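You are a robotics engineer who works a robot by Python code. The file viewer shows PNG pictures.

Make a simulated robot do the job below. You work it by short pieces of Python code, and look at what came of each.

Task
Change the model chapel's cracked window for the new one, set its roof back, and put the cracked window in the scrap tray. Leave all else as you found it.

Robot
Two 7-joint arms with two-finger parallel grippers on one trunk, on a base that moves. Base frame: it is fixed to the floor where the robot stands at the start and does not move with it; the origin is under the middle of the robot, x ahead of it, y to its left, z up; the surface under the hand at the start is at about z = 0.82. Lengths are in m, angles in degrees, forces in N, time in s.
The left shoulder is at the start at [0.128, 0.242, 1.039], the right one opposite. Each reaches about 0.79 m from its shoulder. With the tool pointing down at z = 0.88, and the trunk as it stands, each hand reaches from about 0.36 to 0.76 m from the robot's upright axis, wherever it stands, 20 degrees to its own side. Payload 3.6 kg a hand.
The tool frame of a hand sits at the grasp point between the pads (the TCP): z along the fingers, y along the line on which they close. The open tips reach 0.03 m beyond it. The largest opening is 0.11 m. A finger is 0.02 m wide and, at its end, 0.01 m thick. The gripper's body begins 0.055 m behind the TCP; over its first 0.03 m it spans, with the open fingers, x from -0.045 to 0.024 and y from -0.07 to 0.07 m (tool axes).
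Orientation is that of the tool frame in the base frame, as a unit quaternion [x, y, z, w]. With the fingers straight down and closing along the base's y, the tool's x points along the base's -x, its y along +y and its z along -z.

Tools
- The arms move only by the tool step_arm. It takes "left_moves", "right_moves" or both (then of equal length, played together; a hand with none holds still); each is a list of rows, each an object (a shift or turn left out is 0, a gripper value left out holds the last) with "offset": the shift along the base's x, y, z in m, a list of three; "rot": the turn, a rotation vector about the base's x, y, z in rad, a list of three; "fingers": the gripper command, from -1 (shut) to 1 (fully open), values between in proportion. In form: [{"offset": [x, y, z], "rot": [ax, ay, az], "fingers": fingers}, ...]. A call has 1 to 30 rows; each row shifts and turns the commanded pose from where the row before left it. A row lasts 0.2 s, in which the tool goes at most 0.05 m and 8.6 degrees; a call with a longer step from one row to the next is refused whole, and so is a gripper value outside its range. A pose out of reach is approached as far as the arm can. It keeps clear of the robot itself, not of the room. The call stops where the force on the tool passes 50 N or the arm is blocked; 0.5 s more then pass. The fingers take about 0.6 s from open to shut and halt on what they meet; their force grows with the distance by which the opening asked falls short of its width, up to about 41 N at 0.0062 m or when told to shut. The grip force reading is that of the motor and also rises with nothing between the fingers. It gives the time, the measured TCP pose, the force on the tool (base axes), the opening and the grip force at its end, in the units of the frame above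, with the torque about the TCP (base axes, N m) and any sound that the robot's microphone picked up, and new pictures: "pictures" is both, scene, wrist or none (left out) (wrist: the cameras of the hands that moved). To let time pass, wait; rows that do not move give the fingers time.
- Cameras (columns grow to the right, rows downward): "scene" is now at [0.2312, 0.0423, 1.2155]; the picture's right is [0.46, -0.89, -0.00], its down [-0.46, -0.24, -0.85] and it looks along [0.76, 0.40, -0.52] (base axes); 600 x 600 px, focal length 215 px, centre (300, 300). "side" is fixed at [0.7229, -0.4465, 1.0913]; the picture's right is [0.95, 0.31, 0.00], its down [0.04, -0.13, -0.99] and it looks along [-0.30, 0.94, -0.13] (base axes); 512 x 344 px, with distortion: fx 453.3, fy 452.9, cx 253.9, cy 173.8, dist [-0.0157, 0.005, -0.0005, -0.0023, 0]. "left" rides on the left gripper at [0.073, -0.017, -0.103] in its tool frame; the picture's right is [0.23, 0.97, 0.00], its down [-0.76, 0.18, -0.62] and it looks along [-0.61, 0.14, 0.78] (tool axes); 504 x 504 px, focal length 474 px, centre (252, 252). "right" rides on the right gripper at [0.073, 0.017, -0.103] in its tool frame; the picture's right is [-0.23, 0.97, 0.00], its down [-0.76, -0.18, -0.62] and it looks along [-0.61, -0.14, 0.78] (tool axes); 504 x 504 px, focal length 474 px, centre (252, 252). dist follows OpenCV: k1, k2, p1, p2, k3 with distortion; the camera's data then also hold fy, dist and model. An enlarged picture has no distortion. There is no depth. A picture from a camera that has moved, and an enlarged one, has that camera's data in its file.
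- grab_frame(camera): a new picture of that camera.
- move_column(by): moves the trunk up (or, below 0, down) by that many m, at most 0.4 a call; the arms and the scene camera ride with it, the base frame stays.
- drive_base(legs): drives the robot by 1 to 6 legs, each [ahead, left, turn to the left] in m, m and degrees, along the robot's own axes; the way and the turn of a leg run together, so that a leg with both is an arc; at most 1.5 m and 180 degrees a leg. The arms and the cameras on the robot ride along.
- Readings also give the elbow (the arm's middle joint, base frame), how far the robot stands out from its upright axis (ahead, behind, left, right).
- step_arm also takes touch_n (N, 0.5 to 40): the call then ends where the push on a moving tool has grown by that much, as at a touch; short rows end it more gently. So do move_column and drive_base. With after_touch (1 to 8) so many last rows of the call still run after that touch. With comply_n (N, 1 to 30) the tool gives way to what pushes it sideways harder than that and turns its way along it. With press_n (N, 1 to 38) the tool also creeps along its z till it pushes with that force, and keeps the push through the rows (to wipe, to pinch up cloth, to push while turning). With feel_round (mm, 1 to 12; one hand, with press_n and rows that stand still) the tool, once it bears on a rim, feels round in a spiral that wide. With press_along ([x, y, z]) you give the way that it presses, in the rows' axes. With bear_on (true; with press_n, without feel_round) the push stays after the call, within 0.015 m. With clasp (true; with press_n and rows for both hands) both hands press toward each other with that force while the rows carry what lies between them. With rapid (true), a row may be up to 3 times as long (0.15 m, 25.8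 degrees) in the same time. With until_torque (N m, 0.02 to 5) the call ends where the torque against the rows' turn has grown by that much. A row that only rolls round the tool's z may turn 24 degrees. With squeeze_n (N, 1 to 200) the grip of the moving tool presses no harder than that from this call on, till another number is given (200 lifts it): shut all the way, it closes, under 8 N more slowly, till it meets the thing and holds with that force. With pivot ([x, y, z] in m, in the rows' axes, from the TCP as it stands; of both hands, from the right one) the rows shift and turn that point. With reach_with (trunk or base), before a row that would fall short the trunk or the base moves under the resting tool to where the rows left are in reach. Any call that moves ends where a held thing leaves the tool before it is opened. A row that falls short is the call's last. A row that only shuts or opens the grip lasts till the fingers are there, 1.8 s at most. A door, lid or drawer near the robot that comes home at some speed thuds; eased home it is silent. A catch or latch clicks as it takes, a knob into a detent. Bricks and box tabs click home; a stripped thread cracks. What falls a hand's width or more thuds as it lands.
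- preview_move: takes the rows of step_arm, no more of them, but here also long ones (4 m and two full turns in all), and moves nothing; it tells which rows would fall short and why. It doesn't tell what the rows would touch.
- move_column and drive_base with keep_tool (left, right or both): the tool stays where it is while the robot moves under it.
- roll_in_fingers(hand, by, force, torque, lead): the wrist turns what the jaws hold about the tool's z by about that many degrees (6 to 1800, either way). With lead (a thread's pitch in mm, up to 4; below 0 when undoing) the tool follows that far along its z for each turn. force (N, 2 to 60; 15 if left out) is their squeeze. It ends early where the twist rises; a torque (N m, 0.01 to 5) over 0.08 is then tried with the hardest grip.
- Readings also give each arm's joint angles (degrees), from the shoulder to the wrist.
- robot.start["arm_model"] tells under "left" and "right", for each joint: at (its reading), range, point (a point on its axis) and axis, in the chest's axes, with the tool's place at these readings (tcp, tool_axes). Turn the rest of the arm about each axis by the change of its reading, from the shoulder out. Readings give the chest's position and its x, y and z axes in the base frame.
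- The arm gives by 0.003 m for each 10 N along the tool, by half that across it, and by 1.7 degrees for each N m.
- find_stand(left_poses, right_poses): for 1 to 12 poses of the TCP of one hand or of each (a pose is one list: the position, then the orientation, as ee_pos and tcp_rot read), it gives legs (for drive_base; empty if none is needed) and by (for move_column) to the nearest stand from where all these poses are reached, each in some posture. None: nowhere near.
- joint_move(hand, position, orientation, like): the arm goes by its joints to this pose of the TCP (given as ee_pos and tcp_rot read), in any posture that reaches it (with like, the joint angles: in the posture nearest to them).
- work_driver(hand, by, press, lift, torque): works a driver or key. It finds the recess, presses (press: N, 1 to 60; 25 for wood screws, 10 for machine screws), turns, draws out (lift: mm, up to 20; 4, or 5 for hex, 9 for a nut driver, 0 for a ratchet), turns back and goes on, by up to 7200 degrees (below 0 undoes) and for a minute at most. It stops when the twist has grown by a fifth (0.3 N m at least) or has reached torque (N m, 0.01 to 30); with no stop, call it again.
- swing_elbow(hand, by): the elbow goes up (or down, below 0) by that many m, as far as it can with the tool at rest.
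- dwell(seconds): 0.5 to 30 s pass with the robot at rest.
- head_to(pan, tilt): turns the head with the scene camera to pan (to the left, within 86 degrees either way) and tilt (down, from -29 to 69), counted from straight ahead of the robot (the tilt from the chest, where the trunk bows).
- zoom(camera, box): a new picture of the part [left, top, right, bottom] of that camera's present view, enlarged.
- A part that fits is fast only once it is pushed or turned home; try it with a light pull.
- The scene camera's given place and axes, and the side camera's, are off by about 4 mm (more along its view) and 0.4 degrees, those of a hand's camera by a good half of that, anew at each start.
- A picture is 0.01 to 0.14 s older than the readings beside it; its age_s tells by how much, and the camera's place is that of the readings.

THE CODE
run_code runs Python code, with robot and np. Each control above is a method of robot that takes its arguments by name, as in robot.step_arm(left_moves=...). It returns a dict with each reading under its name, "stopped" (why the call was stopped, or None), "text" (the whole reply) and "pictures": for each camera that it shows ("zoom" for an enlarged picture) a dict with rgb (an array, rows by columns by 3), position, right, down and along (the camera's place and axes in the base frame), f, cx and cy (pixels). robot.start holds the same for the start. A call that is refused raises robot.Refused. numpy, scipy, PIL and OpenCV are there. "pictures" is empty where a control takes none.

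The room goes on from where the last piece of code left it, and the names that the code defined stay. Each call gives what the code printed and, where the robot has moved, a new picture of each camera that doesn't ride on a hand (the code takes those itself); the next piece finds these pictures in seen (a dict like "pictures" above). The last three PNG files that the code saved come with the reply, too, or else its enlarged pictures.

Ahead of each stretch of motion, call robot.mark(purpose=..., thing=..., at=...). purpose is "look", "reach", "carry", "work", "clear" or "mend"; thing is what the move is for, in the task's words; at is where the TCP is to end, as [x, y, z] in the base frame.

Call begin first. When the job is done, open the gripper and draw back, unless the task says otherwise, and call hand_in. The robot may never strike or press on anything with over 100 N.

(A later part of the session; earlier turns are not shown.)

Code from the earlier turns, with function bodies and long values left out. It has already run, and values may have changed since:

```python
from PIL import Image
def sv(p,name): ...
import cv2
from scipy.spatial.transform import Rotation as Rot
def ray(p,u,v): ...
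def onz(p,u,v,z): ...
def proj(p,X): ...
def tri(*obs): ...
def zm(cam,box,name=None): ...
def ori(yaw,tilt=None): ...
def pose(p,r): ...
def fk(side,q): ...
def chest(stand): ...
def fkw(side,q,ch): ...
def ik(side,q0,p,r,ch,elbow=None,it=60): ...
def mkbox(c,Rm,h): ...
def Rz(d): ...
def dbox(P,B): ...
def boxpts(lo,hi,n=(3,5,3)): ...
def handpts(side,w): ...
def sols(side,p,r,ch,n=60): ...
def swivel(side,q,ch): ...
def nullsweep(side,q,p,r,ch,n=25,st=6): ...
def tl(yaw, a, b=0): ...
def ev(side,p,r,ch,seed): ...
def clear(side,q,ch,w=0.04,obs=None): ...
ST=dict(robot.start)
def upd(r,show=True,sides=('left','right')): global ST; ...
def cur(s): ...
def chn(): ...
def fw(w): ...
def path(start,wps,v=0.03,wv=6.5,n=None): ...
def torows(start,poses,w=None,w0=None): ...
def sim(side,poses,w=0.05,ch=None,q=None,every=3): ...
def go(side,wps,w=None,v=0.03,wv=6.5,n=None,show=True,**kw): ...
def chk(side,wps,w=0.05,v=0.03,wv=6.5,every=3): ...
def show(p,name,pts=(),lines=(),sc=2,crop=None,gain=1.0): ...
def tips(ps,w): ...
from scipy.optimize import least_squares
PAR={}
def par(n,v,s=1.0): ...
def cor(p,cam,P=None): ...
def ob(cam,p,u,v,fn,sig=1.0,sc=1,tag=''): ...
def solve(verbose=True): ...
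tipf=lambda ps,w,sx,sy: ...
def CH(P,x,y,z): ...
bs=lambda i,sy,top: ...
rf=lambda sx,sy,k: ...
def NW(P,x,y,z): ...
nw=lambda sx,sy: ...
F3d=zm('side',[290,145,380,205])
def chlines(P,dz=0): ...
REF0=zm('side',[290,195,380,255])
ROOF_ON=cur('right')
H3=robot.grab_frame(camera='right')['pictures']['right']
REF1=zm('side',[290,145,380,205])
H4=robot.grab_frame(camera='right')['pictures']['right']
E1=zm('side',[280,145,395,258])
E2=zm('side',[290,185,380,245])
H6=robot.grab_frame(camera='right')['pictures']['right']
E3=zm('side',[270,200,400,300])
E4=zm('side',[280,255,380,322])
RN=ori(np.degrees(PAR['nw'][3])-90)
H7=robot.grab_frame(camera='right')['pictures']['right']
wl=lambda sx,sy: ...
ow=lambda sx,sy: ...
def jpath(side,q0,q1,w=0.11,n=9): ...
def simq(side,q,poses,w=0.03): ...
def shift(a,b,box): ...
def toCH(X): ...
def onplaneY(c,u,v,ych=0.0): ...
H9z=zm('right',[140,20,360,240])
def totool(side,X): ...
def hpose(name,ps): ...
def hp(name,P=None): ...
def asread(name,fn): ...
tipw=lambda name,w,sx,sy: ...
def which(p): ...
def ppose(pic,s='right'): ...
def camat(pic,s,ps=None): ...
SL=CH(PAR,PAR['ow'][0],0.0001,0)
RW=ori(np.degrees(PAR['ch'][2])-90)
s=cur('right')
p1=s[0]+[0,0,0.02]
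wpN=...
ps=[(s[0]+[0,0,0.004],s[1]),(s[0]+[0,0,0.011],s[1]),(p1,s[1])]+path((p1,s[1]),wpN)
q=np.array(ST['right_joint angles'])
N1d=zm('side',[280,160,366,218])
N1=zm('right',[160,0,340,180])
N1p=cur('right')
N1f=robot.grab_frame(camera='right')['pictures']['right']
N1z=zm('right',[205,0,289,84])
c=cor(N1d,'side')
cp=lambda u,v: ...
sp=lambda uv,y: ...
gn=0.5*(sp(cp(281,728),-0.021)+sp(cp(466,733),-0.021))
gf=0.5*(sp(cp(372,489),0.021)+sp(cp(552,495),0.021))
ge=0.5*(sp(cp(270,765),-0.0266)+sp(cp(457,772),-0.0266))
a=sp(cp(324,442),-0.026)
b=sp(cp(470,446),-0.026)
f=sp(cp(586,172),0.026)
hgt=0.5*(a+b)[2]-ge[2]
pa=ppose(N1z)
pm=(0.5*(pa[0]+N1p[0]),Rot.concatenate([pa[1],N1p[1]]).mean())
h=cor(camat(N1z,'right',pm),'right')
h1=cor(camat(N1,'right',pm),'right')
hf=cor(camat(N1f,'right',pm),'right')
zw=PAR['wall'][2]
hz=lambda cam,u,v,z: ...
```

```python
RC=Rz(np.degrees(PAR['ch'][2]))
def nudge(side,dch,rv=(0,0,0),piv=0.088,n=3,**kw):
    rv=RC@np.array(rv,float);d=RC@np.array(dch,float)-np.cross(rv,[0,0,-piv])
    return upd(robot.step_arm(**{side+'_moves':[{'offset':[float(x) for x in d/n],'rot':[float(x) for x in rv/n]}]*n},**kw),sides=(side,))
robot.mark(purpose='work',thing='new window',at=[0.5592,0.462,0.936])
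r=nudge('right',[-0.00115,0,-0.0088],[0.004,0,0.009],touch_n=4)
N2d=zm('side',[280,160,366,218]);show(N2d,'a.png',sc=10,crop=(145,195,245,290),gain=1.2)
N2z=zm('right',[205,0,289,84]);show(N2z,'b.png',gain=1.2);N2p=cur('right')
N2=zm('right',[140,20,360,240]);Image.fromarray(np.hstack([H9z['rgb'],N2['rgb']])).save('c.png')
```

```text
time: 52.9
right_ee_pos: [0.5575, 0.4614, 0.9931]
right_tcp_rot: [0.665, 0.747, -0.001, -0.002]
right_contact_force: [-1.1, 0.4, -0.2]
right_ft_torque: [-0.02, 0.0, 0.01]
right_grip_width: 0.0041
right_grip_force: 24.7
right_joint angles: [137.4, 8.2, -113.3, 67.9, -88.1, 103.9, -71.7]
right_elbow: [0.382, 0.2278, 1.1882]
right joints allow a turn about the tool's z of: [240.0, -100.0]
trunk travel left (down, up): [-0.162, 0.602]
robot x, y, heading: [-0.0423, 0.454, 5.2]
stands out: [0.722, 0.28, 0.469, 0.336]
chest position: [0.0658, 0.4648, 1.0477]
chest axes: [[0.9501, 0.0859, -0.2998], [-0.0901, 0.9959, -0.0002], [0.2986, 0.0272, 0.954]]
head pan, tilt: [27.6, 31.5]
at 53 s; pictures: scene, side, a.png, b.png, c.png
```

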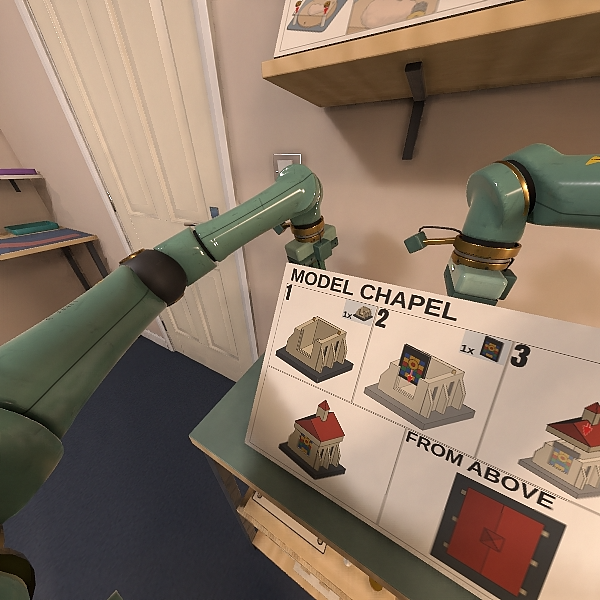

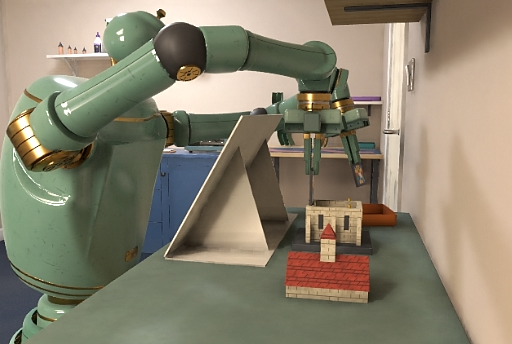

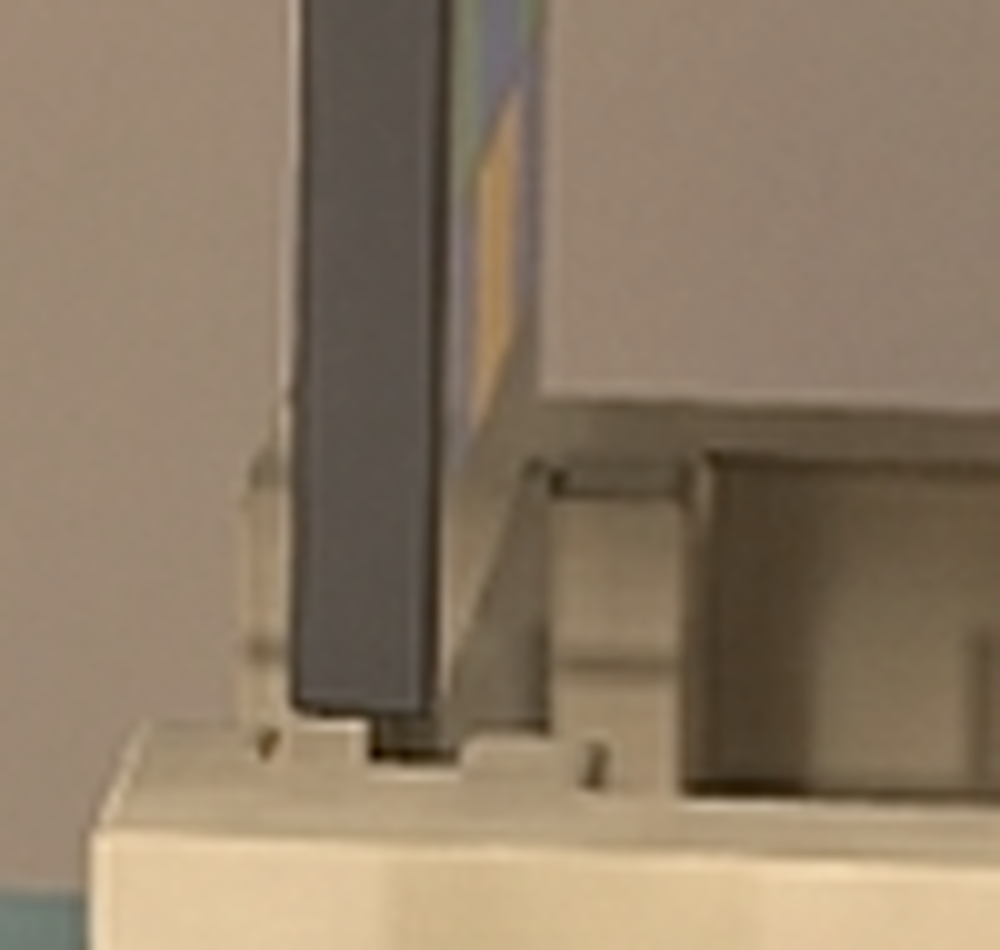

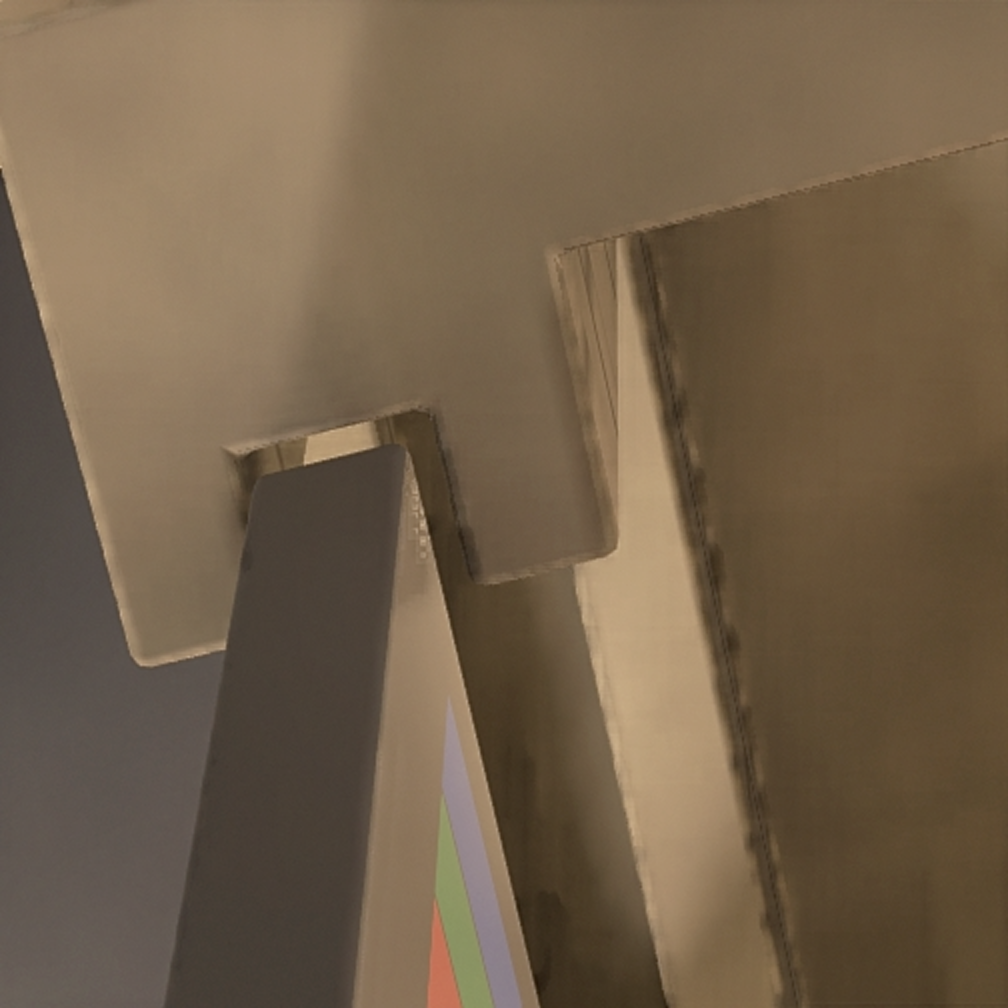

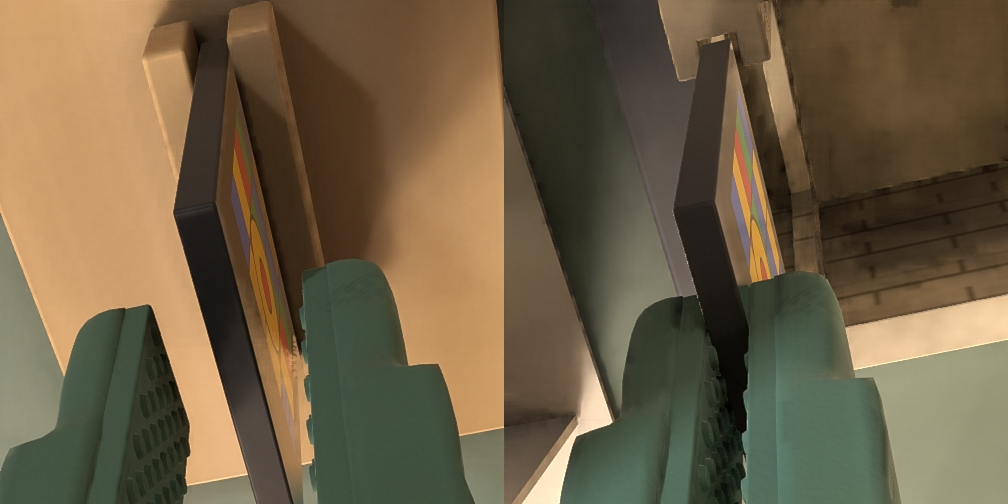

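```python
rows=[{'offset':[0.0001,-0.0002,-0.0012]}]+[{'offset':[0,0,-0.0015]}]*2+[{'offset':[0,0,-0.003]}]+[{'offset':[0,0,-0.0048]}]*10+[{'offset':[0,0,-0.0015]}]+[{'offset':[0,0,-0.0008]}]*5
r=upd(robot.step_arm(right_moves=rows,touch_n=4),sides=('right',))
q=np.array(ST['right_joint angles']);print(swivel('right',q,chn()),clear('right',q,chn(),0.005)[0]['card'])
C3=zm('side',[290,185,378,244]);show(C3,'a.png',gain=1.3)
N3=zm('right',[140,20,360,240]);show(N3,'b.png',gain=1.3)
```

```text
time: 57.0
right_ee_pos: [0.5584, 0.4615, 0.9366]
right_tcp_rot: [0.665, 0.746, -0.002, -0.002]
right_contact_force: [-3.1, -0.8, 0.8]
right_ft_torque: [0.01, 0.07, -0.01]
right_grip_width: 0.0041
right_grip_force: 24.5
right_joint angles: [131.8, 9.6, -113.6, 72.2, -90.0, 96.9, -65.7]
right_elbow: [0.3951, 0.2262, 1.1606]
right joints allow a turn about the tool's z of: [230.0, -100.0]
trunk travel left (down, up): [-0.161, 0.602]
robot x, y, heading: [-0.0423, 0.454, 5.2]
stands out: [0.721, 0.28, 0.469, 0.343]
chest position: [0.0656, 0.4647, 1.0477]
chest axes: [[0.9502, 0.0859, -0.2997], [-0.0901, 0.9959, -0.0001], [0.2984, 0.0271, 0.954]]
head pan, tilt: [27.6, 31.5]
stopped in row 18 (right hand): the force on the tool changed by as much as was asked; the commanded pose now lies on the row's line, as far along as the tool got
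STOPPED stopped in row 18 (right hand): the force on the tool changed by as much as was asked; the commanded pose now lies on the row's line, as far along as the tool got
29.030518076504464 (0.023, 0.044)
at 57 s; pictures: scene, side, a.png, b.png
```

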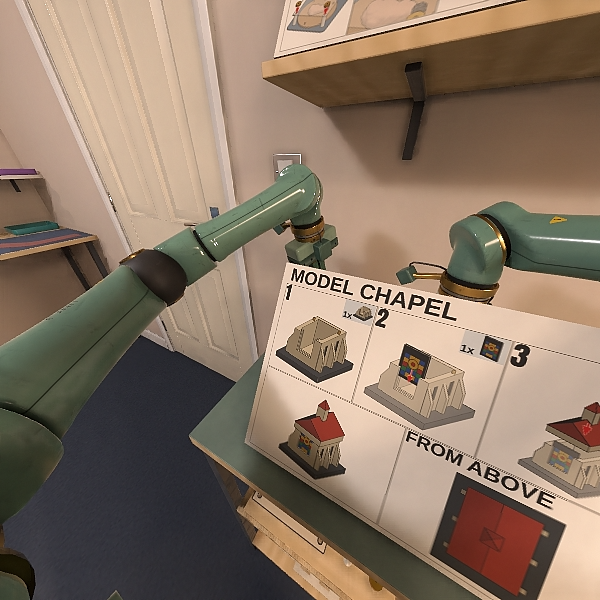

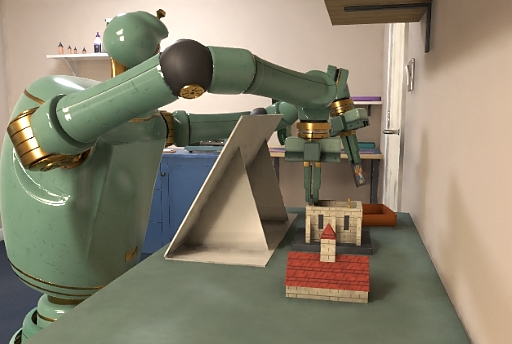

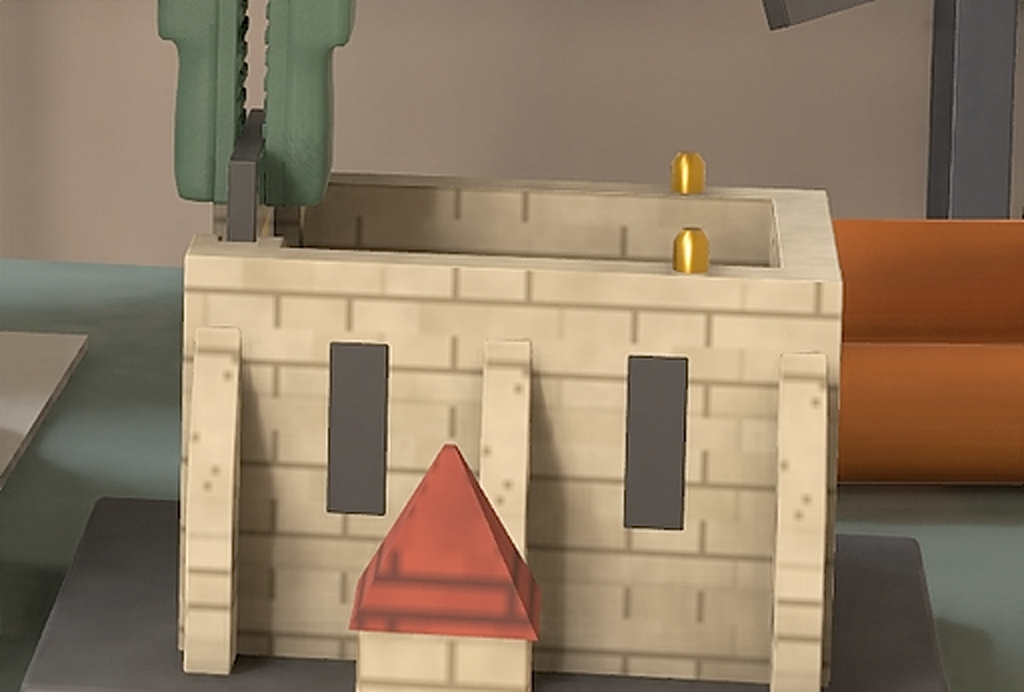

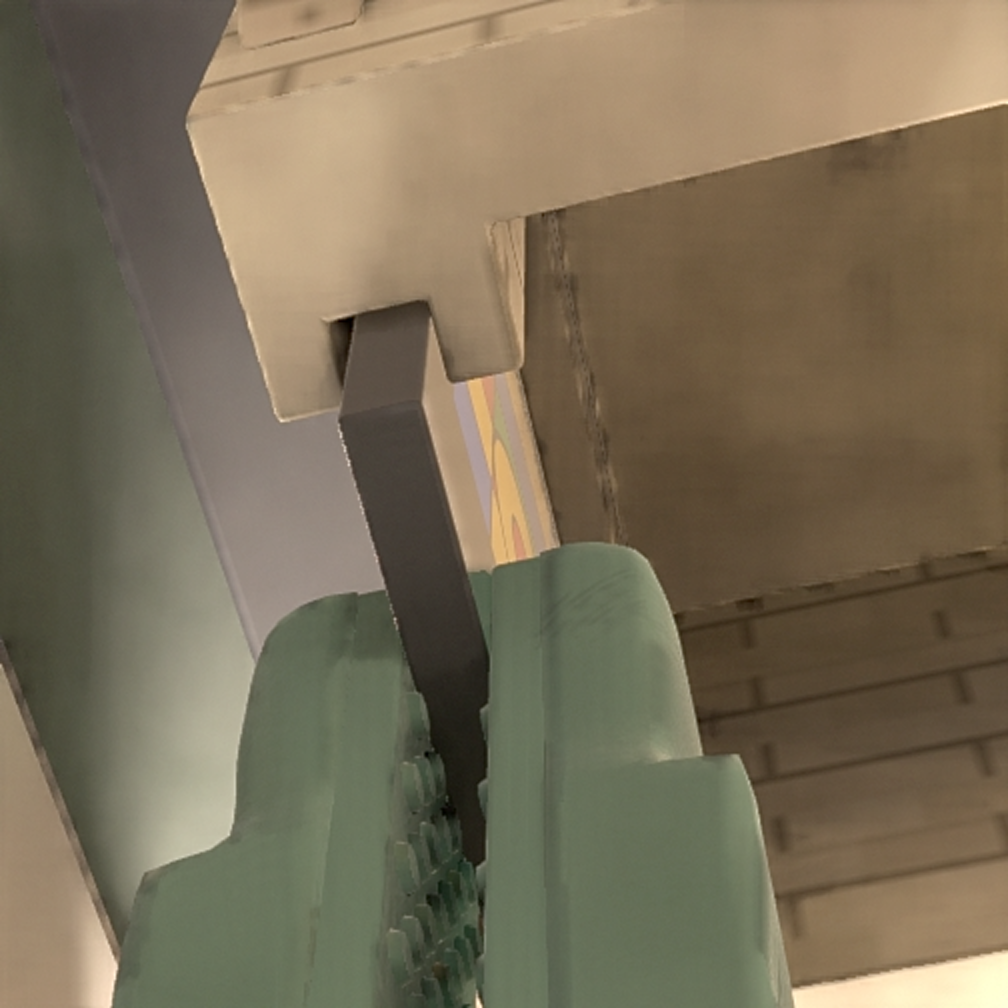

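```python
robot.mark(purpose='clear',thing='new window',at=[0.558,0.4615,0.962])
r=upd(robot.step_arm(right_moves=[{'offset':[-0.001,0,0]},{'fingers':fw(0.022)},{'offset':[0,0,0.008]},{'offset':[0,0,0.017]}]),False)
print(ST['right_ee_pos'],ST['right_grip_width'],r['stopped'])
pd=np.array([0.6303,0.2197,0.9135]);RG=ROOF_ON[1]
wp=[([0.585,0.41,0.985],RG),([0.622,0.29,0.97],RG),(pd+[-0.001,0.01,0.02],RG),(pd,RG)]
chk('right',wp,w=0.055,every=2)
robot.mark(purpose='reach',thing='roof',at=[0.6303,0.2197,0.9113])
go('right',wp,w=0.055)
H10=robot.grab_frame(camera='right')['pictures']['right']
Image.fromarray(np.hstack([H3['rgb'],H10['rgb']])).save('a.png')
for ref in (H3,H7): print([shift(ref,H10,b) for b in [(40,15,140,130),(200,105,290,200),(340,5,450,110)]])
E6=zm('side',[280,255,380,322]);print(shift(E4,E6,(10,100,200,240)),shift(E4,E6,(300,100,480,260)))
E7=zm('side',[270,200,400,300]);print(shift(E3,E7,(155,90,200,185)));Image.fromarray(np.vstack([E3['rgb'],E7['rgb']])).save('b.png')
```

```text
[0.5577, 0.4626, 0.9611] 0.022 None
12 rows
1 [0.571 0.44  0.976] [ 136.   11. -114.   69.  -89.  102.  -73.] e0.000 sw30 {'card': (0.051, 0.04), 'chapel': (0.222, 0.036)}
3 [0.593 0.391 0.984] [ 137.   16. -117.   68.  -90.  103.  -80.] e0.000 sw30 {'card': (0.059, 0.054), 'chapel': (0.232, 0.046)}
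5 [0.611 0.336 0.979] [ 136.   22. -119.   67.  -91.  103.  -86.] e0.000 sw29 {'card': (0.068, 0.067)}
7 [0.623 0.283 0.968] [ 136.   27. -122.   67.  -92.  103.  -92.] e0.000 sw28 {'card': (0.086, 0.075)}
9 [0.629 0.233 0.938] [ 134.   33. -123.   68.  -93.   99.  -95.] e0.000 sw27 {}
11 [0.63  0.22  0.914] [ 132.   35. -123.   69.  -93.   96.  -94.] e0.000 sw26 {'table': (0.212, 0.061)}
every row is in reach
time: 61.2
right_ee_pos: [0.6296, 0.2176, 0.9156]
right_tcp_rot: [0.667, 0.745, 0.001, 0.0]
right_contact_force: [0.3, 0.3, -0.1]
right_ft_torque: [0.0, -0.03, 0.05]
right_grip_width: 0.0551
right_grip_force: 0.1
right_joint angles: [131.6, 34.8, -122.7, 69.1, -94.4, 97.1, -94.2]
right_elbow: [0.3726, 0.0879, 1.1361]
right joints allow a turn about the tool's z of: [270.0, -70.0]
trunk travel left (down, up): [-0.161, 0.602]
robot x, y, heading: [-0.0423, 0.454, 5.2]
stands out: [0.722, 0.28, 0.468, 0.476]
chest position: [0.0659, 0.4646, 1.0477]
chest axes: [[0.9501, 0.0859, -0.2998], [-0.0901, 0.9959, 0.0], [0.2986, 0.027, 0.954]]
head pan, tilt: [27.6, 31.5]
[(0.791, array([3.6946, 8.5771], dtype=float32)), (0.9, array([ -1.915 , -10.2334], dtype=float32)), (0.665, array([-2.8434, -8.7792], dtype=float32))]
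[(0.994, array([-0.6434, -7.5742], dtype=float32)), (0.941, array([ -4.4851, -10.7688], dtype=float32)), (0.301, array([-2.8729,  9.545 ], dtype=float32))]
(0.993, array([-0.1439,  0.8786], dtype=float32)) (0.995, array([-0.6354,  1.1325], dtype=float32))
(0.565, array([-15.6703,  -2.739 ], dtype=float32))
at 61 s; pictures: scene, side, a.png, b.png
```

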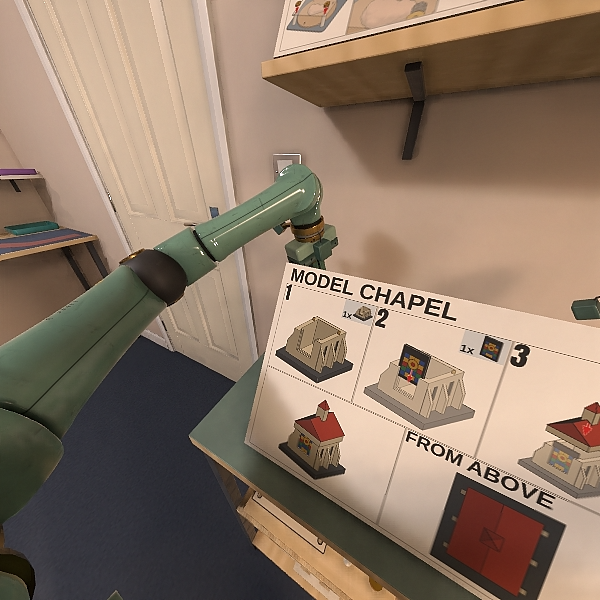

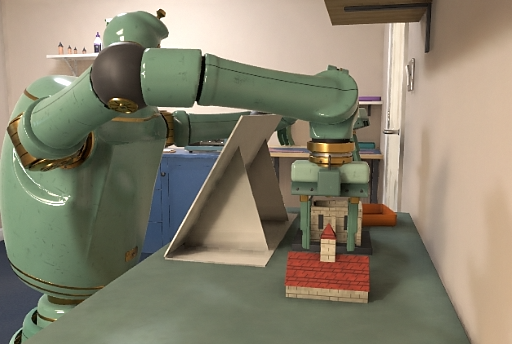

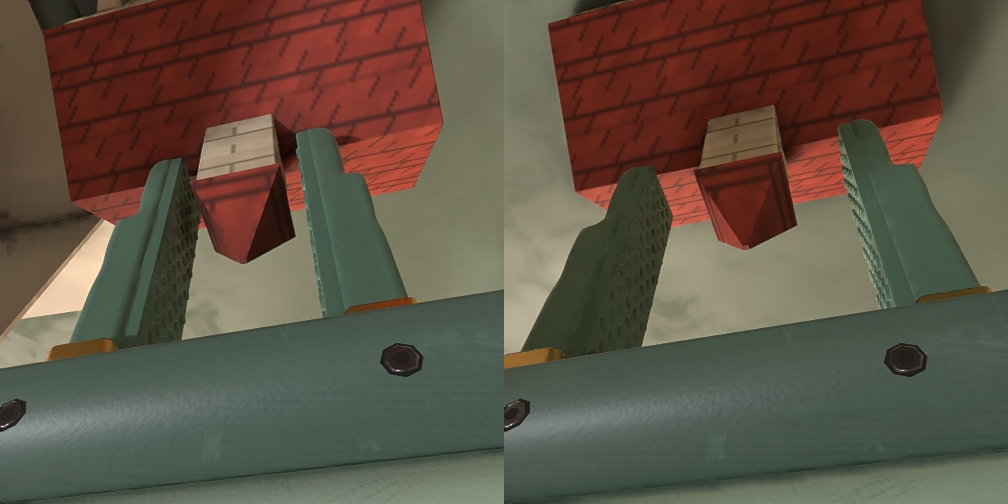

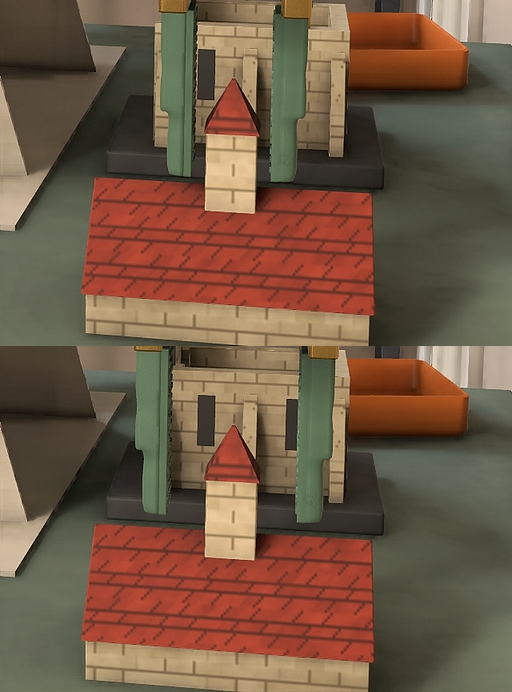

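```python
gray=lambda p:cv2.cvtColor(np.asarray(p['rgb']).astype('uint8'),cv2.COLOR_RGB2GRAY)
def hpf(p):
    g=np.log(np.asarray(p['rgb']).astype('float32')[:,:,0]+10);g=g-cv2.GaussianBlur(g,(0,0),8);return np.clip(128+g*300,0,255).astype('uint8')
CT=cor(camat(H3,'right'),'right')   # camera in tool frame
Ton=(np.array([0.6058,0.4665,0.9943]),ROOF_ON[1])
def w2t(X): return Ton[1].inv().apply(np.array(X)-Ton[0])
def relpose(a,b):
    A_,B_,C_=[w2t(f(PAR)) for f in (rf(-1,0,4),rf(1,0,4),rf(-1,1,3))];n=np.cross(B_-A_,C_-A_)
    m=np.zeros((504,504),'uint8');cv2.fillPoly(m,[np.array([(58,42),(170,18),(410,18),(428,110),(300,115),(280,100),(195,115),(180,145),(130,160),(80,185)])],255)
    ga,gb=hpf(a),hpf(b);p0=cv2.goodFeaturesToTrack(ga,200,0.03,8,mask=m);p1,st,er=cv2.calcOpticalFlowPyrLK(ga,gb,p0,None,winSize=(25,25),maxLevel=3)
    p0=p0[st==1]+.5;p1=p1[st==1]+.5;X=[]
    for u,v in p0: o,d=ray(CT,u,v);X.append(o+d*((A_-o)@n)/(d@n))
    X=np.array(X)
    out=[]
    for wt in (1e4,30):
        f=lambda x:np.r_[(proj(CT,Rot.from_rotvec(x[3:]).apply(X-[0,0,0.009])+[0,0,0.009]+x[:3])-p1).ravel(),x[3:5]*wt]
        s=least_squares(f,np.zeros(6),loss='cauchy',f_scale=0.5,x_scale=0.001);out.append((s.x.round(5),np.median(abs(s.fun)).round(2),len(X)))
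    return out
print('H3->H6',relpose(H3,H6));print('H3->H7',relpose(H3,H7));o=relpose(H7,H10);print('H7->H10',o);o=relpose(H3,H10);print('H3->H10',o)
print(RG.apply(o[0][0][:3]))
```

```text
H3->H6 [(array([ 0.0001, -0.    , -0.0001,  0.    ,  0.    , -0.    ]), np.float64(0.03), 128), (array([ 0.    , -0.    , -0.    , -0.0002,  0.0016, -0.0001]), np.float64(0.02), 128)]
H3->H7 [(array([-0.    ,  0.0006, -0.0001,  0.    ,  0.    , -0.0006]), np.float64(0.07), 128), (array([-0.0003,  0.0006,  0.0001,  0.0011,  0.0069, -0.0005]), np.float64(0.03), 128)]
H7->H10 [(array([ 0.0016, -0.0008,  0.0038, -0.    , -0.    ,  0.0004]), np.float64(0.06), 144), (array([ 0.0017, -0.0008,  0.0037, -0.0003, -0.0037,  0.0004]), np.float64(0.05), 144)]
H3->H10 [(array([ 0.0015, -0.0003,  0.0036,  0.    ,  0.    , -0.0003]), np.float64(0.06), 128), (array([ 0.0014, -0.0002,  0.0037,  0.0008,  0.0028, -0.0002]), np.float64(0.05), 128)]
[-0.0004  0.0015 -0.0036]
at 61 s; pictures: none, as the robot has not moved
```

```python
r=upd(robot.step_arm(right_moves=[{'offset':[-0.0002,0.0008,-0.0018],'fingers':fw(0.042)},{'offset':[-0.0002,0.0007,-0.0017]},{'fingers':-1}],squeeze_n=28),False)
print(ST['right_ee_pos'],ST['right_grip_width'],ST['right_grip_force'],ST['right_contact_force'])
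H11=robot.grab_frame(camera='right')['pictures']['right'];o=relpose(H3,H11);print(o)
if abs(ST['right_grip_width']-0.033)<0.002 and np.abs(o[0][0][:3]).max()<0.001 and abs(o[0][0][5])<0.02:
    s=cur('right')
    wp=[(s[0]+[0,0.002,0.02],RG),([0.628,0.25,0.98],RG),([0.618,0.345,1.026],RG),([0.607,0.445,1.027],RG),([0.6052,0.4663,1.018],RG)]
    chk('right',wp,v=0.022)
    robot.mark(purpose='carry',thing='roof',at=[0.6052,0.4663,0.9945])
    go('right',wp,v=0.022)
    H12=robot.grab_frame(camera='right')['pictures']['right'];print(relpose(H3,H12))
    E8=zm('side',[290,185,380,245]);show(E8,'a.png');E9=zm('side',[280,145,395,258])
    Image.fromarray(np.hstack([H4['rgb'],H12['rgb']])).save('b.png')
    print('roof L,R',shift(E2,E8,(60,0,160,62)),shift(E2,E8,(340,5,445,72)),'chapel',shift(E2,E8,(80,150,420,330)),'steeple',shift(E1,E9,(195,0,305,85)))
```

```text
[0.6305, 0.2201, 0.911] 0.0329 24.3 [-1.1, 0.2, 0.9]
[(array([-0.0008,  0.    , -0.0007, -0.    ,  0.    ,  0.0004]), np.float64(0.03), 128), (array([-0.0009, -0.    , -0.0007, -0.0011,  0.0017, -0.0001]), np.float64(0.02), 128)]
16 rows
2 [0.63  0.23  0.954] [ 135.   32. -123.   67.  -94.  102.  -97.] e0.000 sw26 {}
5 [0.626 0.275 1.   ] [ 139.   26. -122.   63.  -92.  108.  -97.] e0.000 sw28 {'card': (0.104, 0.075)}
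8 [0.619 0.338 1.026] [ 139.   18. -120.   58.  -91.  111.  -95.] e0.000 sw31 {'card': (0.095, 0.075), 'shelf': (0.083, 0.061)}
11 [0.611 0.403 1.027] [ 138.    9. -118.   53.  -90.  112.  -91.] e0.000 sw33 {'card': (0.076, 0.075), 'shelf': (0.082, 0.059)}
14 [0.606 0.46  1.022] [ 136.    0. -117.   45.  -89.  114.  -90.] e0.000 sw35 {'card': (0.065, 0.075), 'shelf': (0.087, 0.064)}
15 [0.605 0.466 1.018] [ 135.   -1. -117.   44.  -89.  114.  -89.] e0.000 sw35 {'card': (0.062, 0.075), 'shelf': (0.091, 0.068), 'chapel': (0.256, 0.078)}
every row is in reach
time: 66.5
right_ee_pos: [0.6057, 0.467, 1.0183]
right_tcp_rot: [0.663, 0.748, 0.003, 0.0]
right_contact_force: [0.5, -0.5, -2.1]
right_ft_torque: [0.01, -0.01, -0.02]
right_grip_width: 0.0329
right_grip_force: 24.1
right_joint angles: [135.0, -1.0, -116.0, 43.8, -90.2, 114.0, -89.8]
right_elbow: [0.3862, 0.2793, 1.1746]
right joints allow a turn about the tool's z of: [260.0, -80.0]
trunk travel left (down, up): [-0.161, 0.602]
robot x, y, heading: [-0.0423, 0.454, 5.2]
stands out: [0.722, 0.28, 0.469, 0.304]
chest position: [0.0661, 0.4647, 1.0477]
chest axes: [[0.95, 0.0859, -0.3001], [-0.0901, 0.9959, -0.0001], [0.2989, 0.0271, 0.9539]]
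head pan, tilt: [27.6, 31.5]
[(array([-0.0008,  0.    , -0.0007, -0.    ,  0.    ,  0.0004]), np.float64(0.03), 128), (array([-0.0009, -0.    , -0.0007, -0.0005,  0.0009,  0.0002]), np.float64(0.02), 128)]
roof L,R (0.979, array([ 2.4059, -0.8542], dtype=float32)) (0.989, array([ 2.4461, -2.4559], dtype=float32)) chapel (0.999, array([-0.1321, -0.0222], dtype=float32)) steeple (0.92, array([ 0.4808, -0.4587], dtype=float32))
at 66 s; pictures: scene, side, a.png, b.png
```

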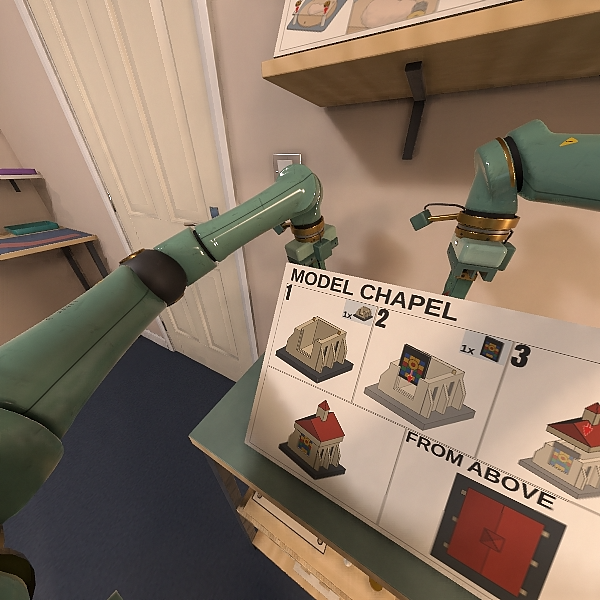

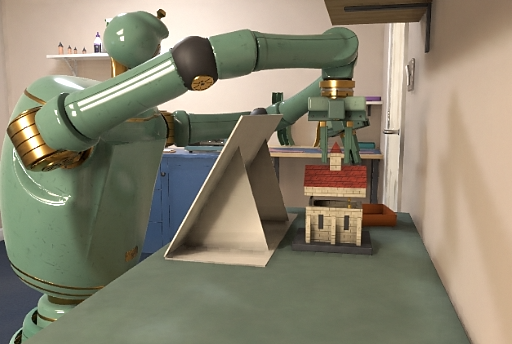

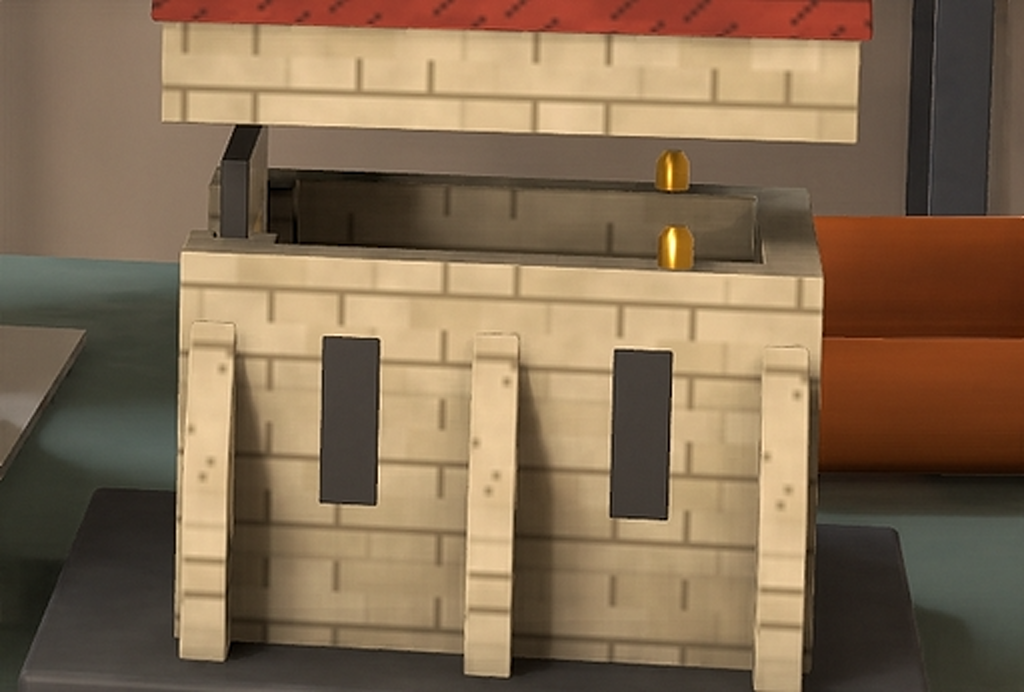

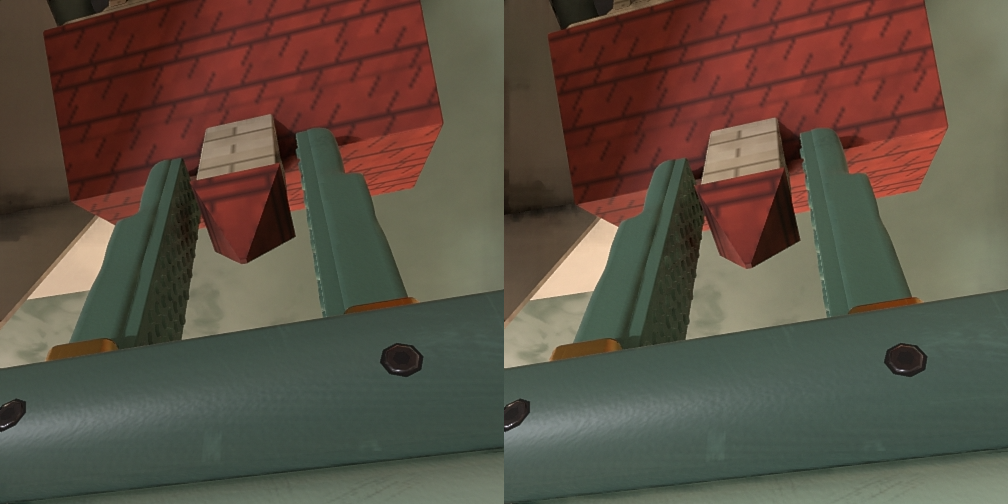

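```python
def up(p,b,sc=8): 
    im=np.asarray(p['rgb'])[b[1]:b[3],b[0]:b[2]].astype('float32');im=(255*(im/255)**0.6).astype('uint8');return cv2.resize(im,None,fx=sc,fy=sc,interpolation=cv2.INTER_CUBIC)
b=(30,0,155,38)
Image.fromarray(np.vstack([up(H4,b),up(H12,b),up(H3,b)])).save('a.png')
for bx in [(70,0,125,11),(12,280,70,312),(0,185,55,235)]:
    try: print(bx,shift(H4,H12,bx))
    except Exception as e: print(bx,'x')
Hz=zm('right',[30,0,170,140]);show(Hz,'b.png',gain=1.6)
E10=zm('side',[290,145,380,205])
def tm(a,b,box):
    x0,y0,x1,y1=box;r=cv2.matchTemplate(cv2.resize(gray(b),None,fx=4,fy=4,interpolation=cv2.INTER_CUBIC),cv2.resize(gray(a),None,fx=4,fy=4,interpolation=cv2.INTER_CUBIC)[4*y0:4*y1,4*x0:4*x1],cv2.TM_CCOEFF_NORMED);_,m,_,l=cv2.minMaxLoc(r);return round(m,3),np.array(l)/4-[x0,y0]
c=cor(E10,'side')
for n,X,bx in [('eave L',rf(-1,-1,3)(PAR),(82,280,160,335)),('eave R',rf(1,-1,3)(PAR),(340,290,422,340)),('ridge',CH(PAR,0,-0.011,0.955),(228,170,286,235))]:
    print(n,tm(F3d,E10,bx),tm(F3d,REF1,bx),'pure lift',proj(c,X+[0,0,0.0243])-proj(c,X))
print(ppose(H4)[0],ppose(H12)[0],ppose(H3)[0],(ppose(H12)[1]*ppose(H4)[1].inv()).as_rotvec(),(cur('right')[1]*ROOF_ON[1].inv()).as_rotvec())
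```

```text
(70, 0, 125, 11) (0.95, array([0.3641, 2.1925], dtype=float32))
(12, 280, 70, 312) (0.998, array([-1.0611,  0.7664], dtype=float32))
(0, 185, 55, 235) (0.798, array([26.2809, -3.5698], dtype=float32))
eave L (0.996, array([  2.75, -67.5 ])) (0.999, array([-2.25,  0.  ])) pure lift [  1.0927 -68.7922]
eave R (0.996, array([  3.75, -69.75])) (0.999, array([-2.25,  0.  ])) pure lift [  2.4982 -70.6054]
ridge (0.995, array([  2., -67.])) (0.998, array([-2.25,  0.  ])) pure lift [  1.7375 -67.8914]
[0.6049 0.4658 1.0186] [0.606  0.4665 1.0186] [0.6039 0.4658 0.9954] [-0.002  -0.0055  0.0081] [ 0.0017 -0.0042  0.0071]
at 66 s; pictures: a.png, b.png
```

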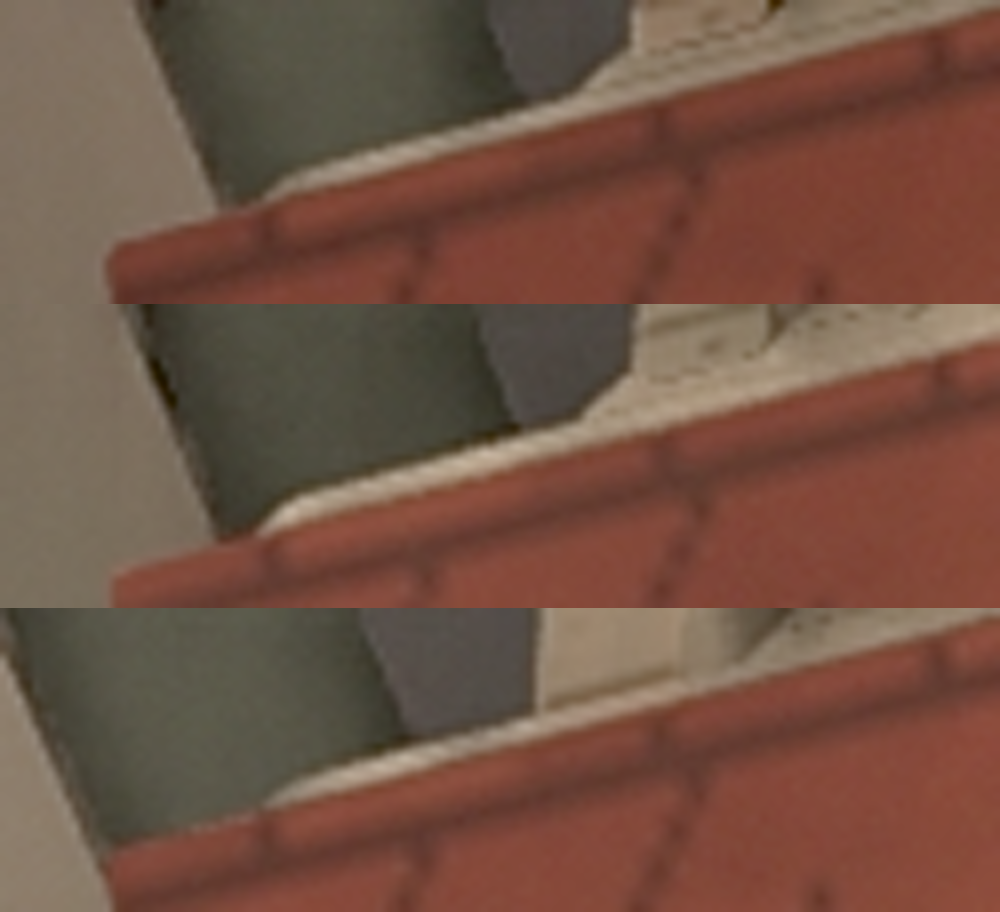

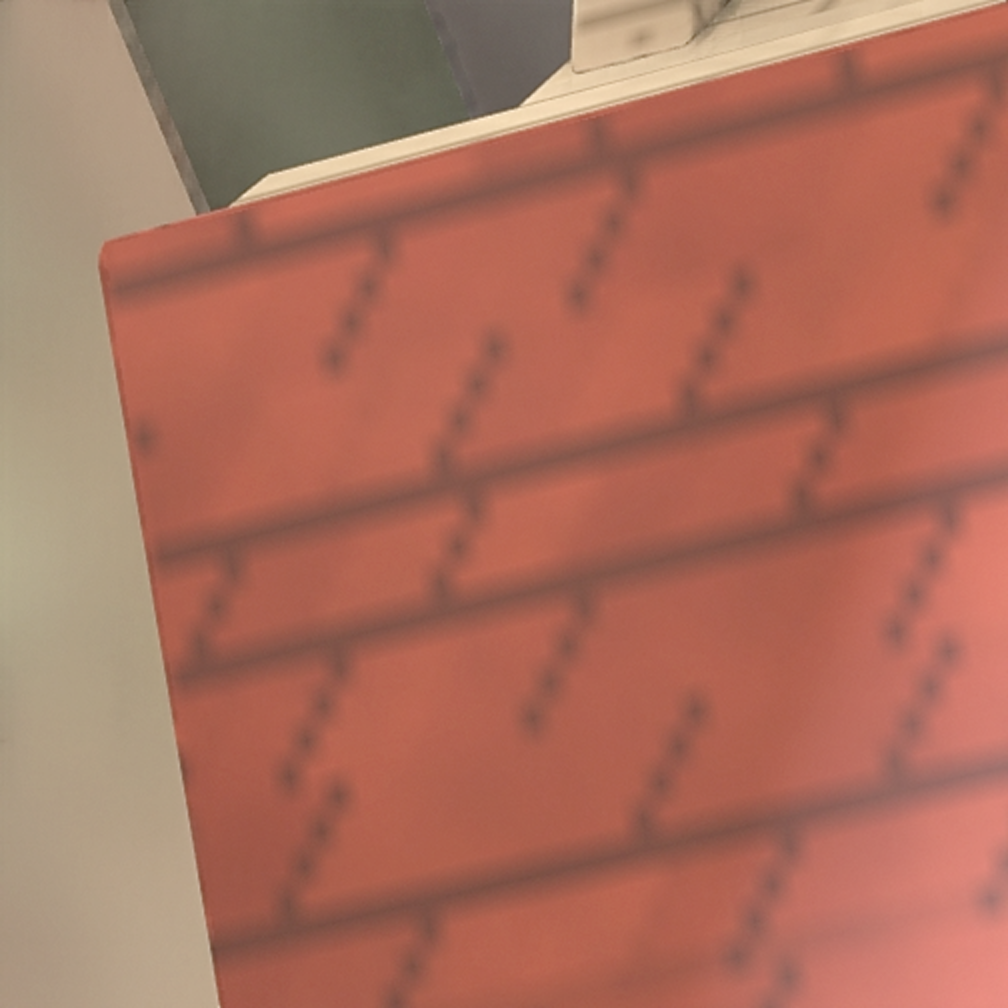

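```python
rv=RC@np.array([0,0.005,-0.0075]);d=RC@np.array([-0.00035,-0.0004,-0.008])-np.cross(rv,[0,0,-0.09])
rows=[{'offset':[float(x) for x in d/2],'rot':[float(x) for x in rv/2]}]*2+[{'offset':[0,0,-0.002]}]*7+[{'offset':[0,0,-0.0008]}]*8
robot.mark(purpose='carry',thing='roof',at=[0.6056,0.4665,0.994])
r=upd(robot.step_arm(right_moves=rows,touch_n=7),sides=('right',))
E11=zm('side',[290,145,380,205]);E12=zm('side',[290,195,380,255])
for n,bx in [('eave L',(82,280,160,335)),('eave R',(340,290,422,340)),('ridge',(228,170,286,235))]: print(n,tm(F3d,E11,bx))
print('chapel',tm(REF0,E12,(90,100,410,230)))
Image.fromarray(np.vstack([cv2.resize(np.asarray(p['rgb'])[:200],None,fx=2,fy=2,interpolation=cv2.INTER_CUBIC) for p in(REF0,E12)])).save('a.png')
H13=robot.grab_frame(camera='right')['pictures']['right'];print(relpose(H3,H13))
Image.fromarray(np.vstack([up(H3,b),up(H13,b)])).save('b.png')
```

```text
time: 70.0
right_ee_pos: [0.6046, 0.466, 0.9946]
right_tcp_rot: [0.667, 0.745, 0.002, -0.001]
right_contact_force: [0.0, 0.3, -2.5]
right_ft_torque: [-0.02, 0.03, -0.02]
right_grip_width: 0.0329
right_grip_force: 24.3
right_joint angles: [133.2, 0.9, -115.1, 48.3, -90.4, 109.9, -84.9]
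right_elbow: [0.3872, 0.2722, 1.1633]
right joints allow a turn about the tool's z of: [250.0, -80.0]
trunk travel left (down, up): [-0.161, 0.602]
robot x, y, heading: [-0.0424, 0.454, 5.2]
stands out: [0.722, 0.28, 0.469, 0.306]
chest position: [0.066, 0.4648, 1.0476]
chest axes: [[0.95, 0.0859, -0.3001], [-0.0901, 0.9959, -0.0001], [0.2989, 0.0271, 0.9539]]
head pan, tilt: [27.6, 31.5]
stopped in row 15 (right hand): the force on the tool changed by as much as was asked; the commanded pose now lies on the row's line, as far along as the tool got
STOPPED stopped in row 15 (right hand): the force on the tool changed by as much as was asked; the commanded pose now lies on the row's line, as far along as the tool got
eave L (0.999, array([-2.5 ,  0.25]))
eave R (0.998, array([-2.5 , -0.25]))
ridge (0.998, array([-2.5,  0. ]))
chapel (0.997, array([0., 0.]))
[(array([-0.0009,  0.    , -0.0007,  0.    ,  0.    ,  0.0001]), np.float64(0.02), 128), (array([-0.0009,  0.    , -0.0007,  0.    ,  0.0008,  0.0001]), np.float64(0.02), 128)]
at 70 s; pictures: scene, side, a.png, b.png
```

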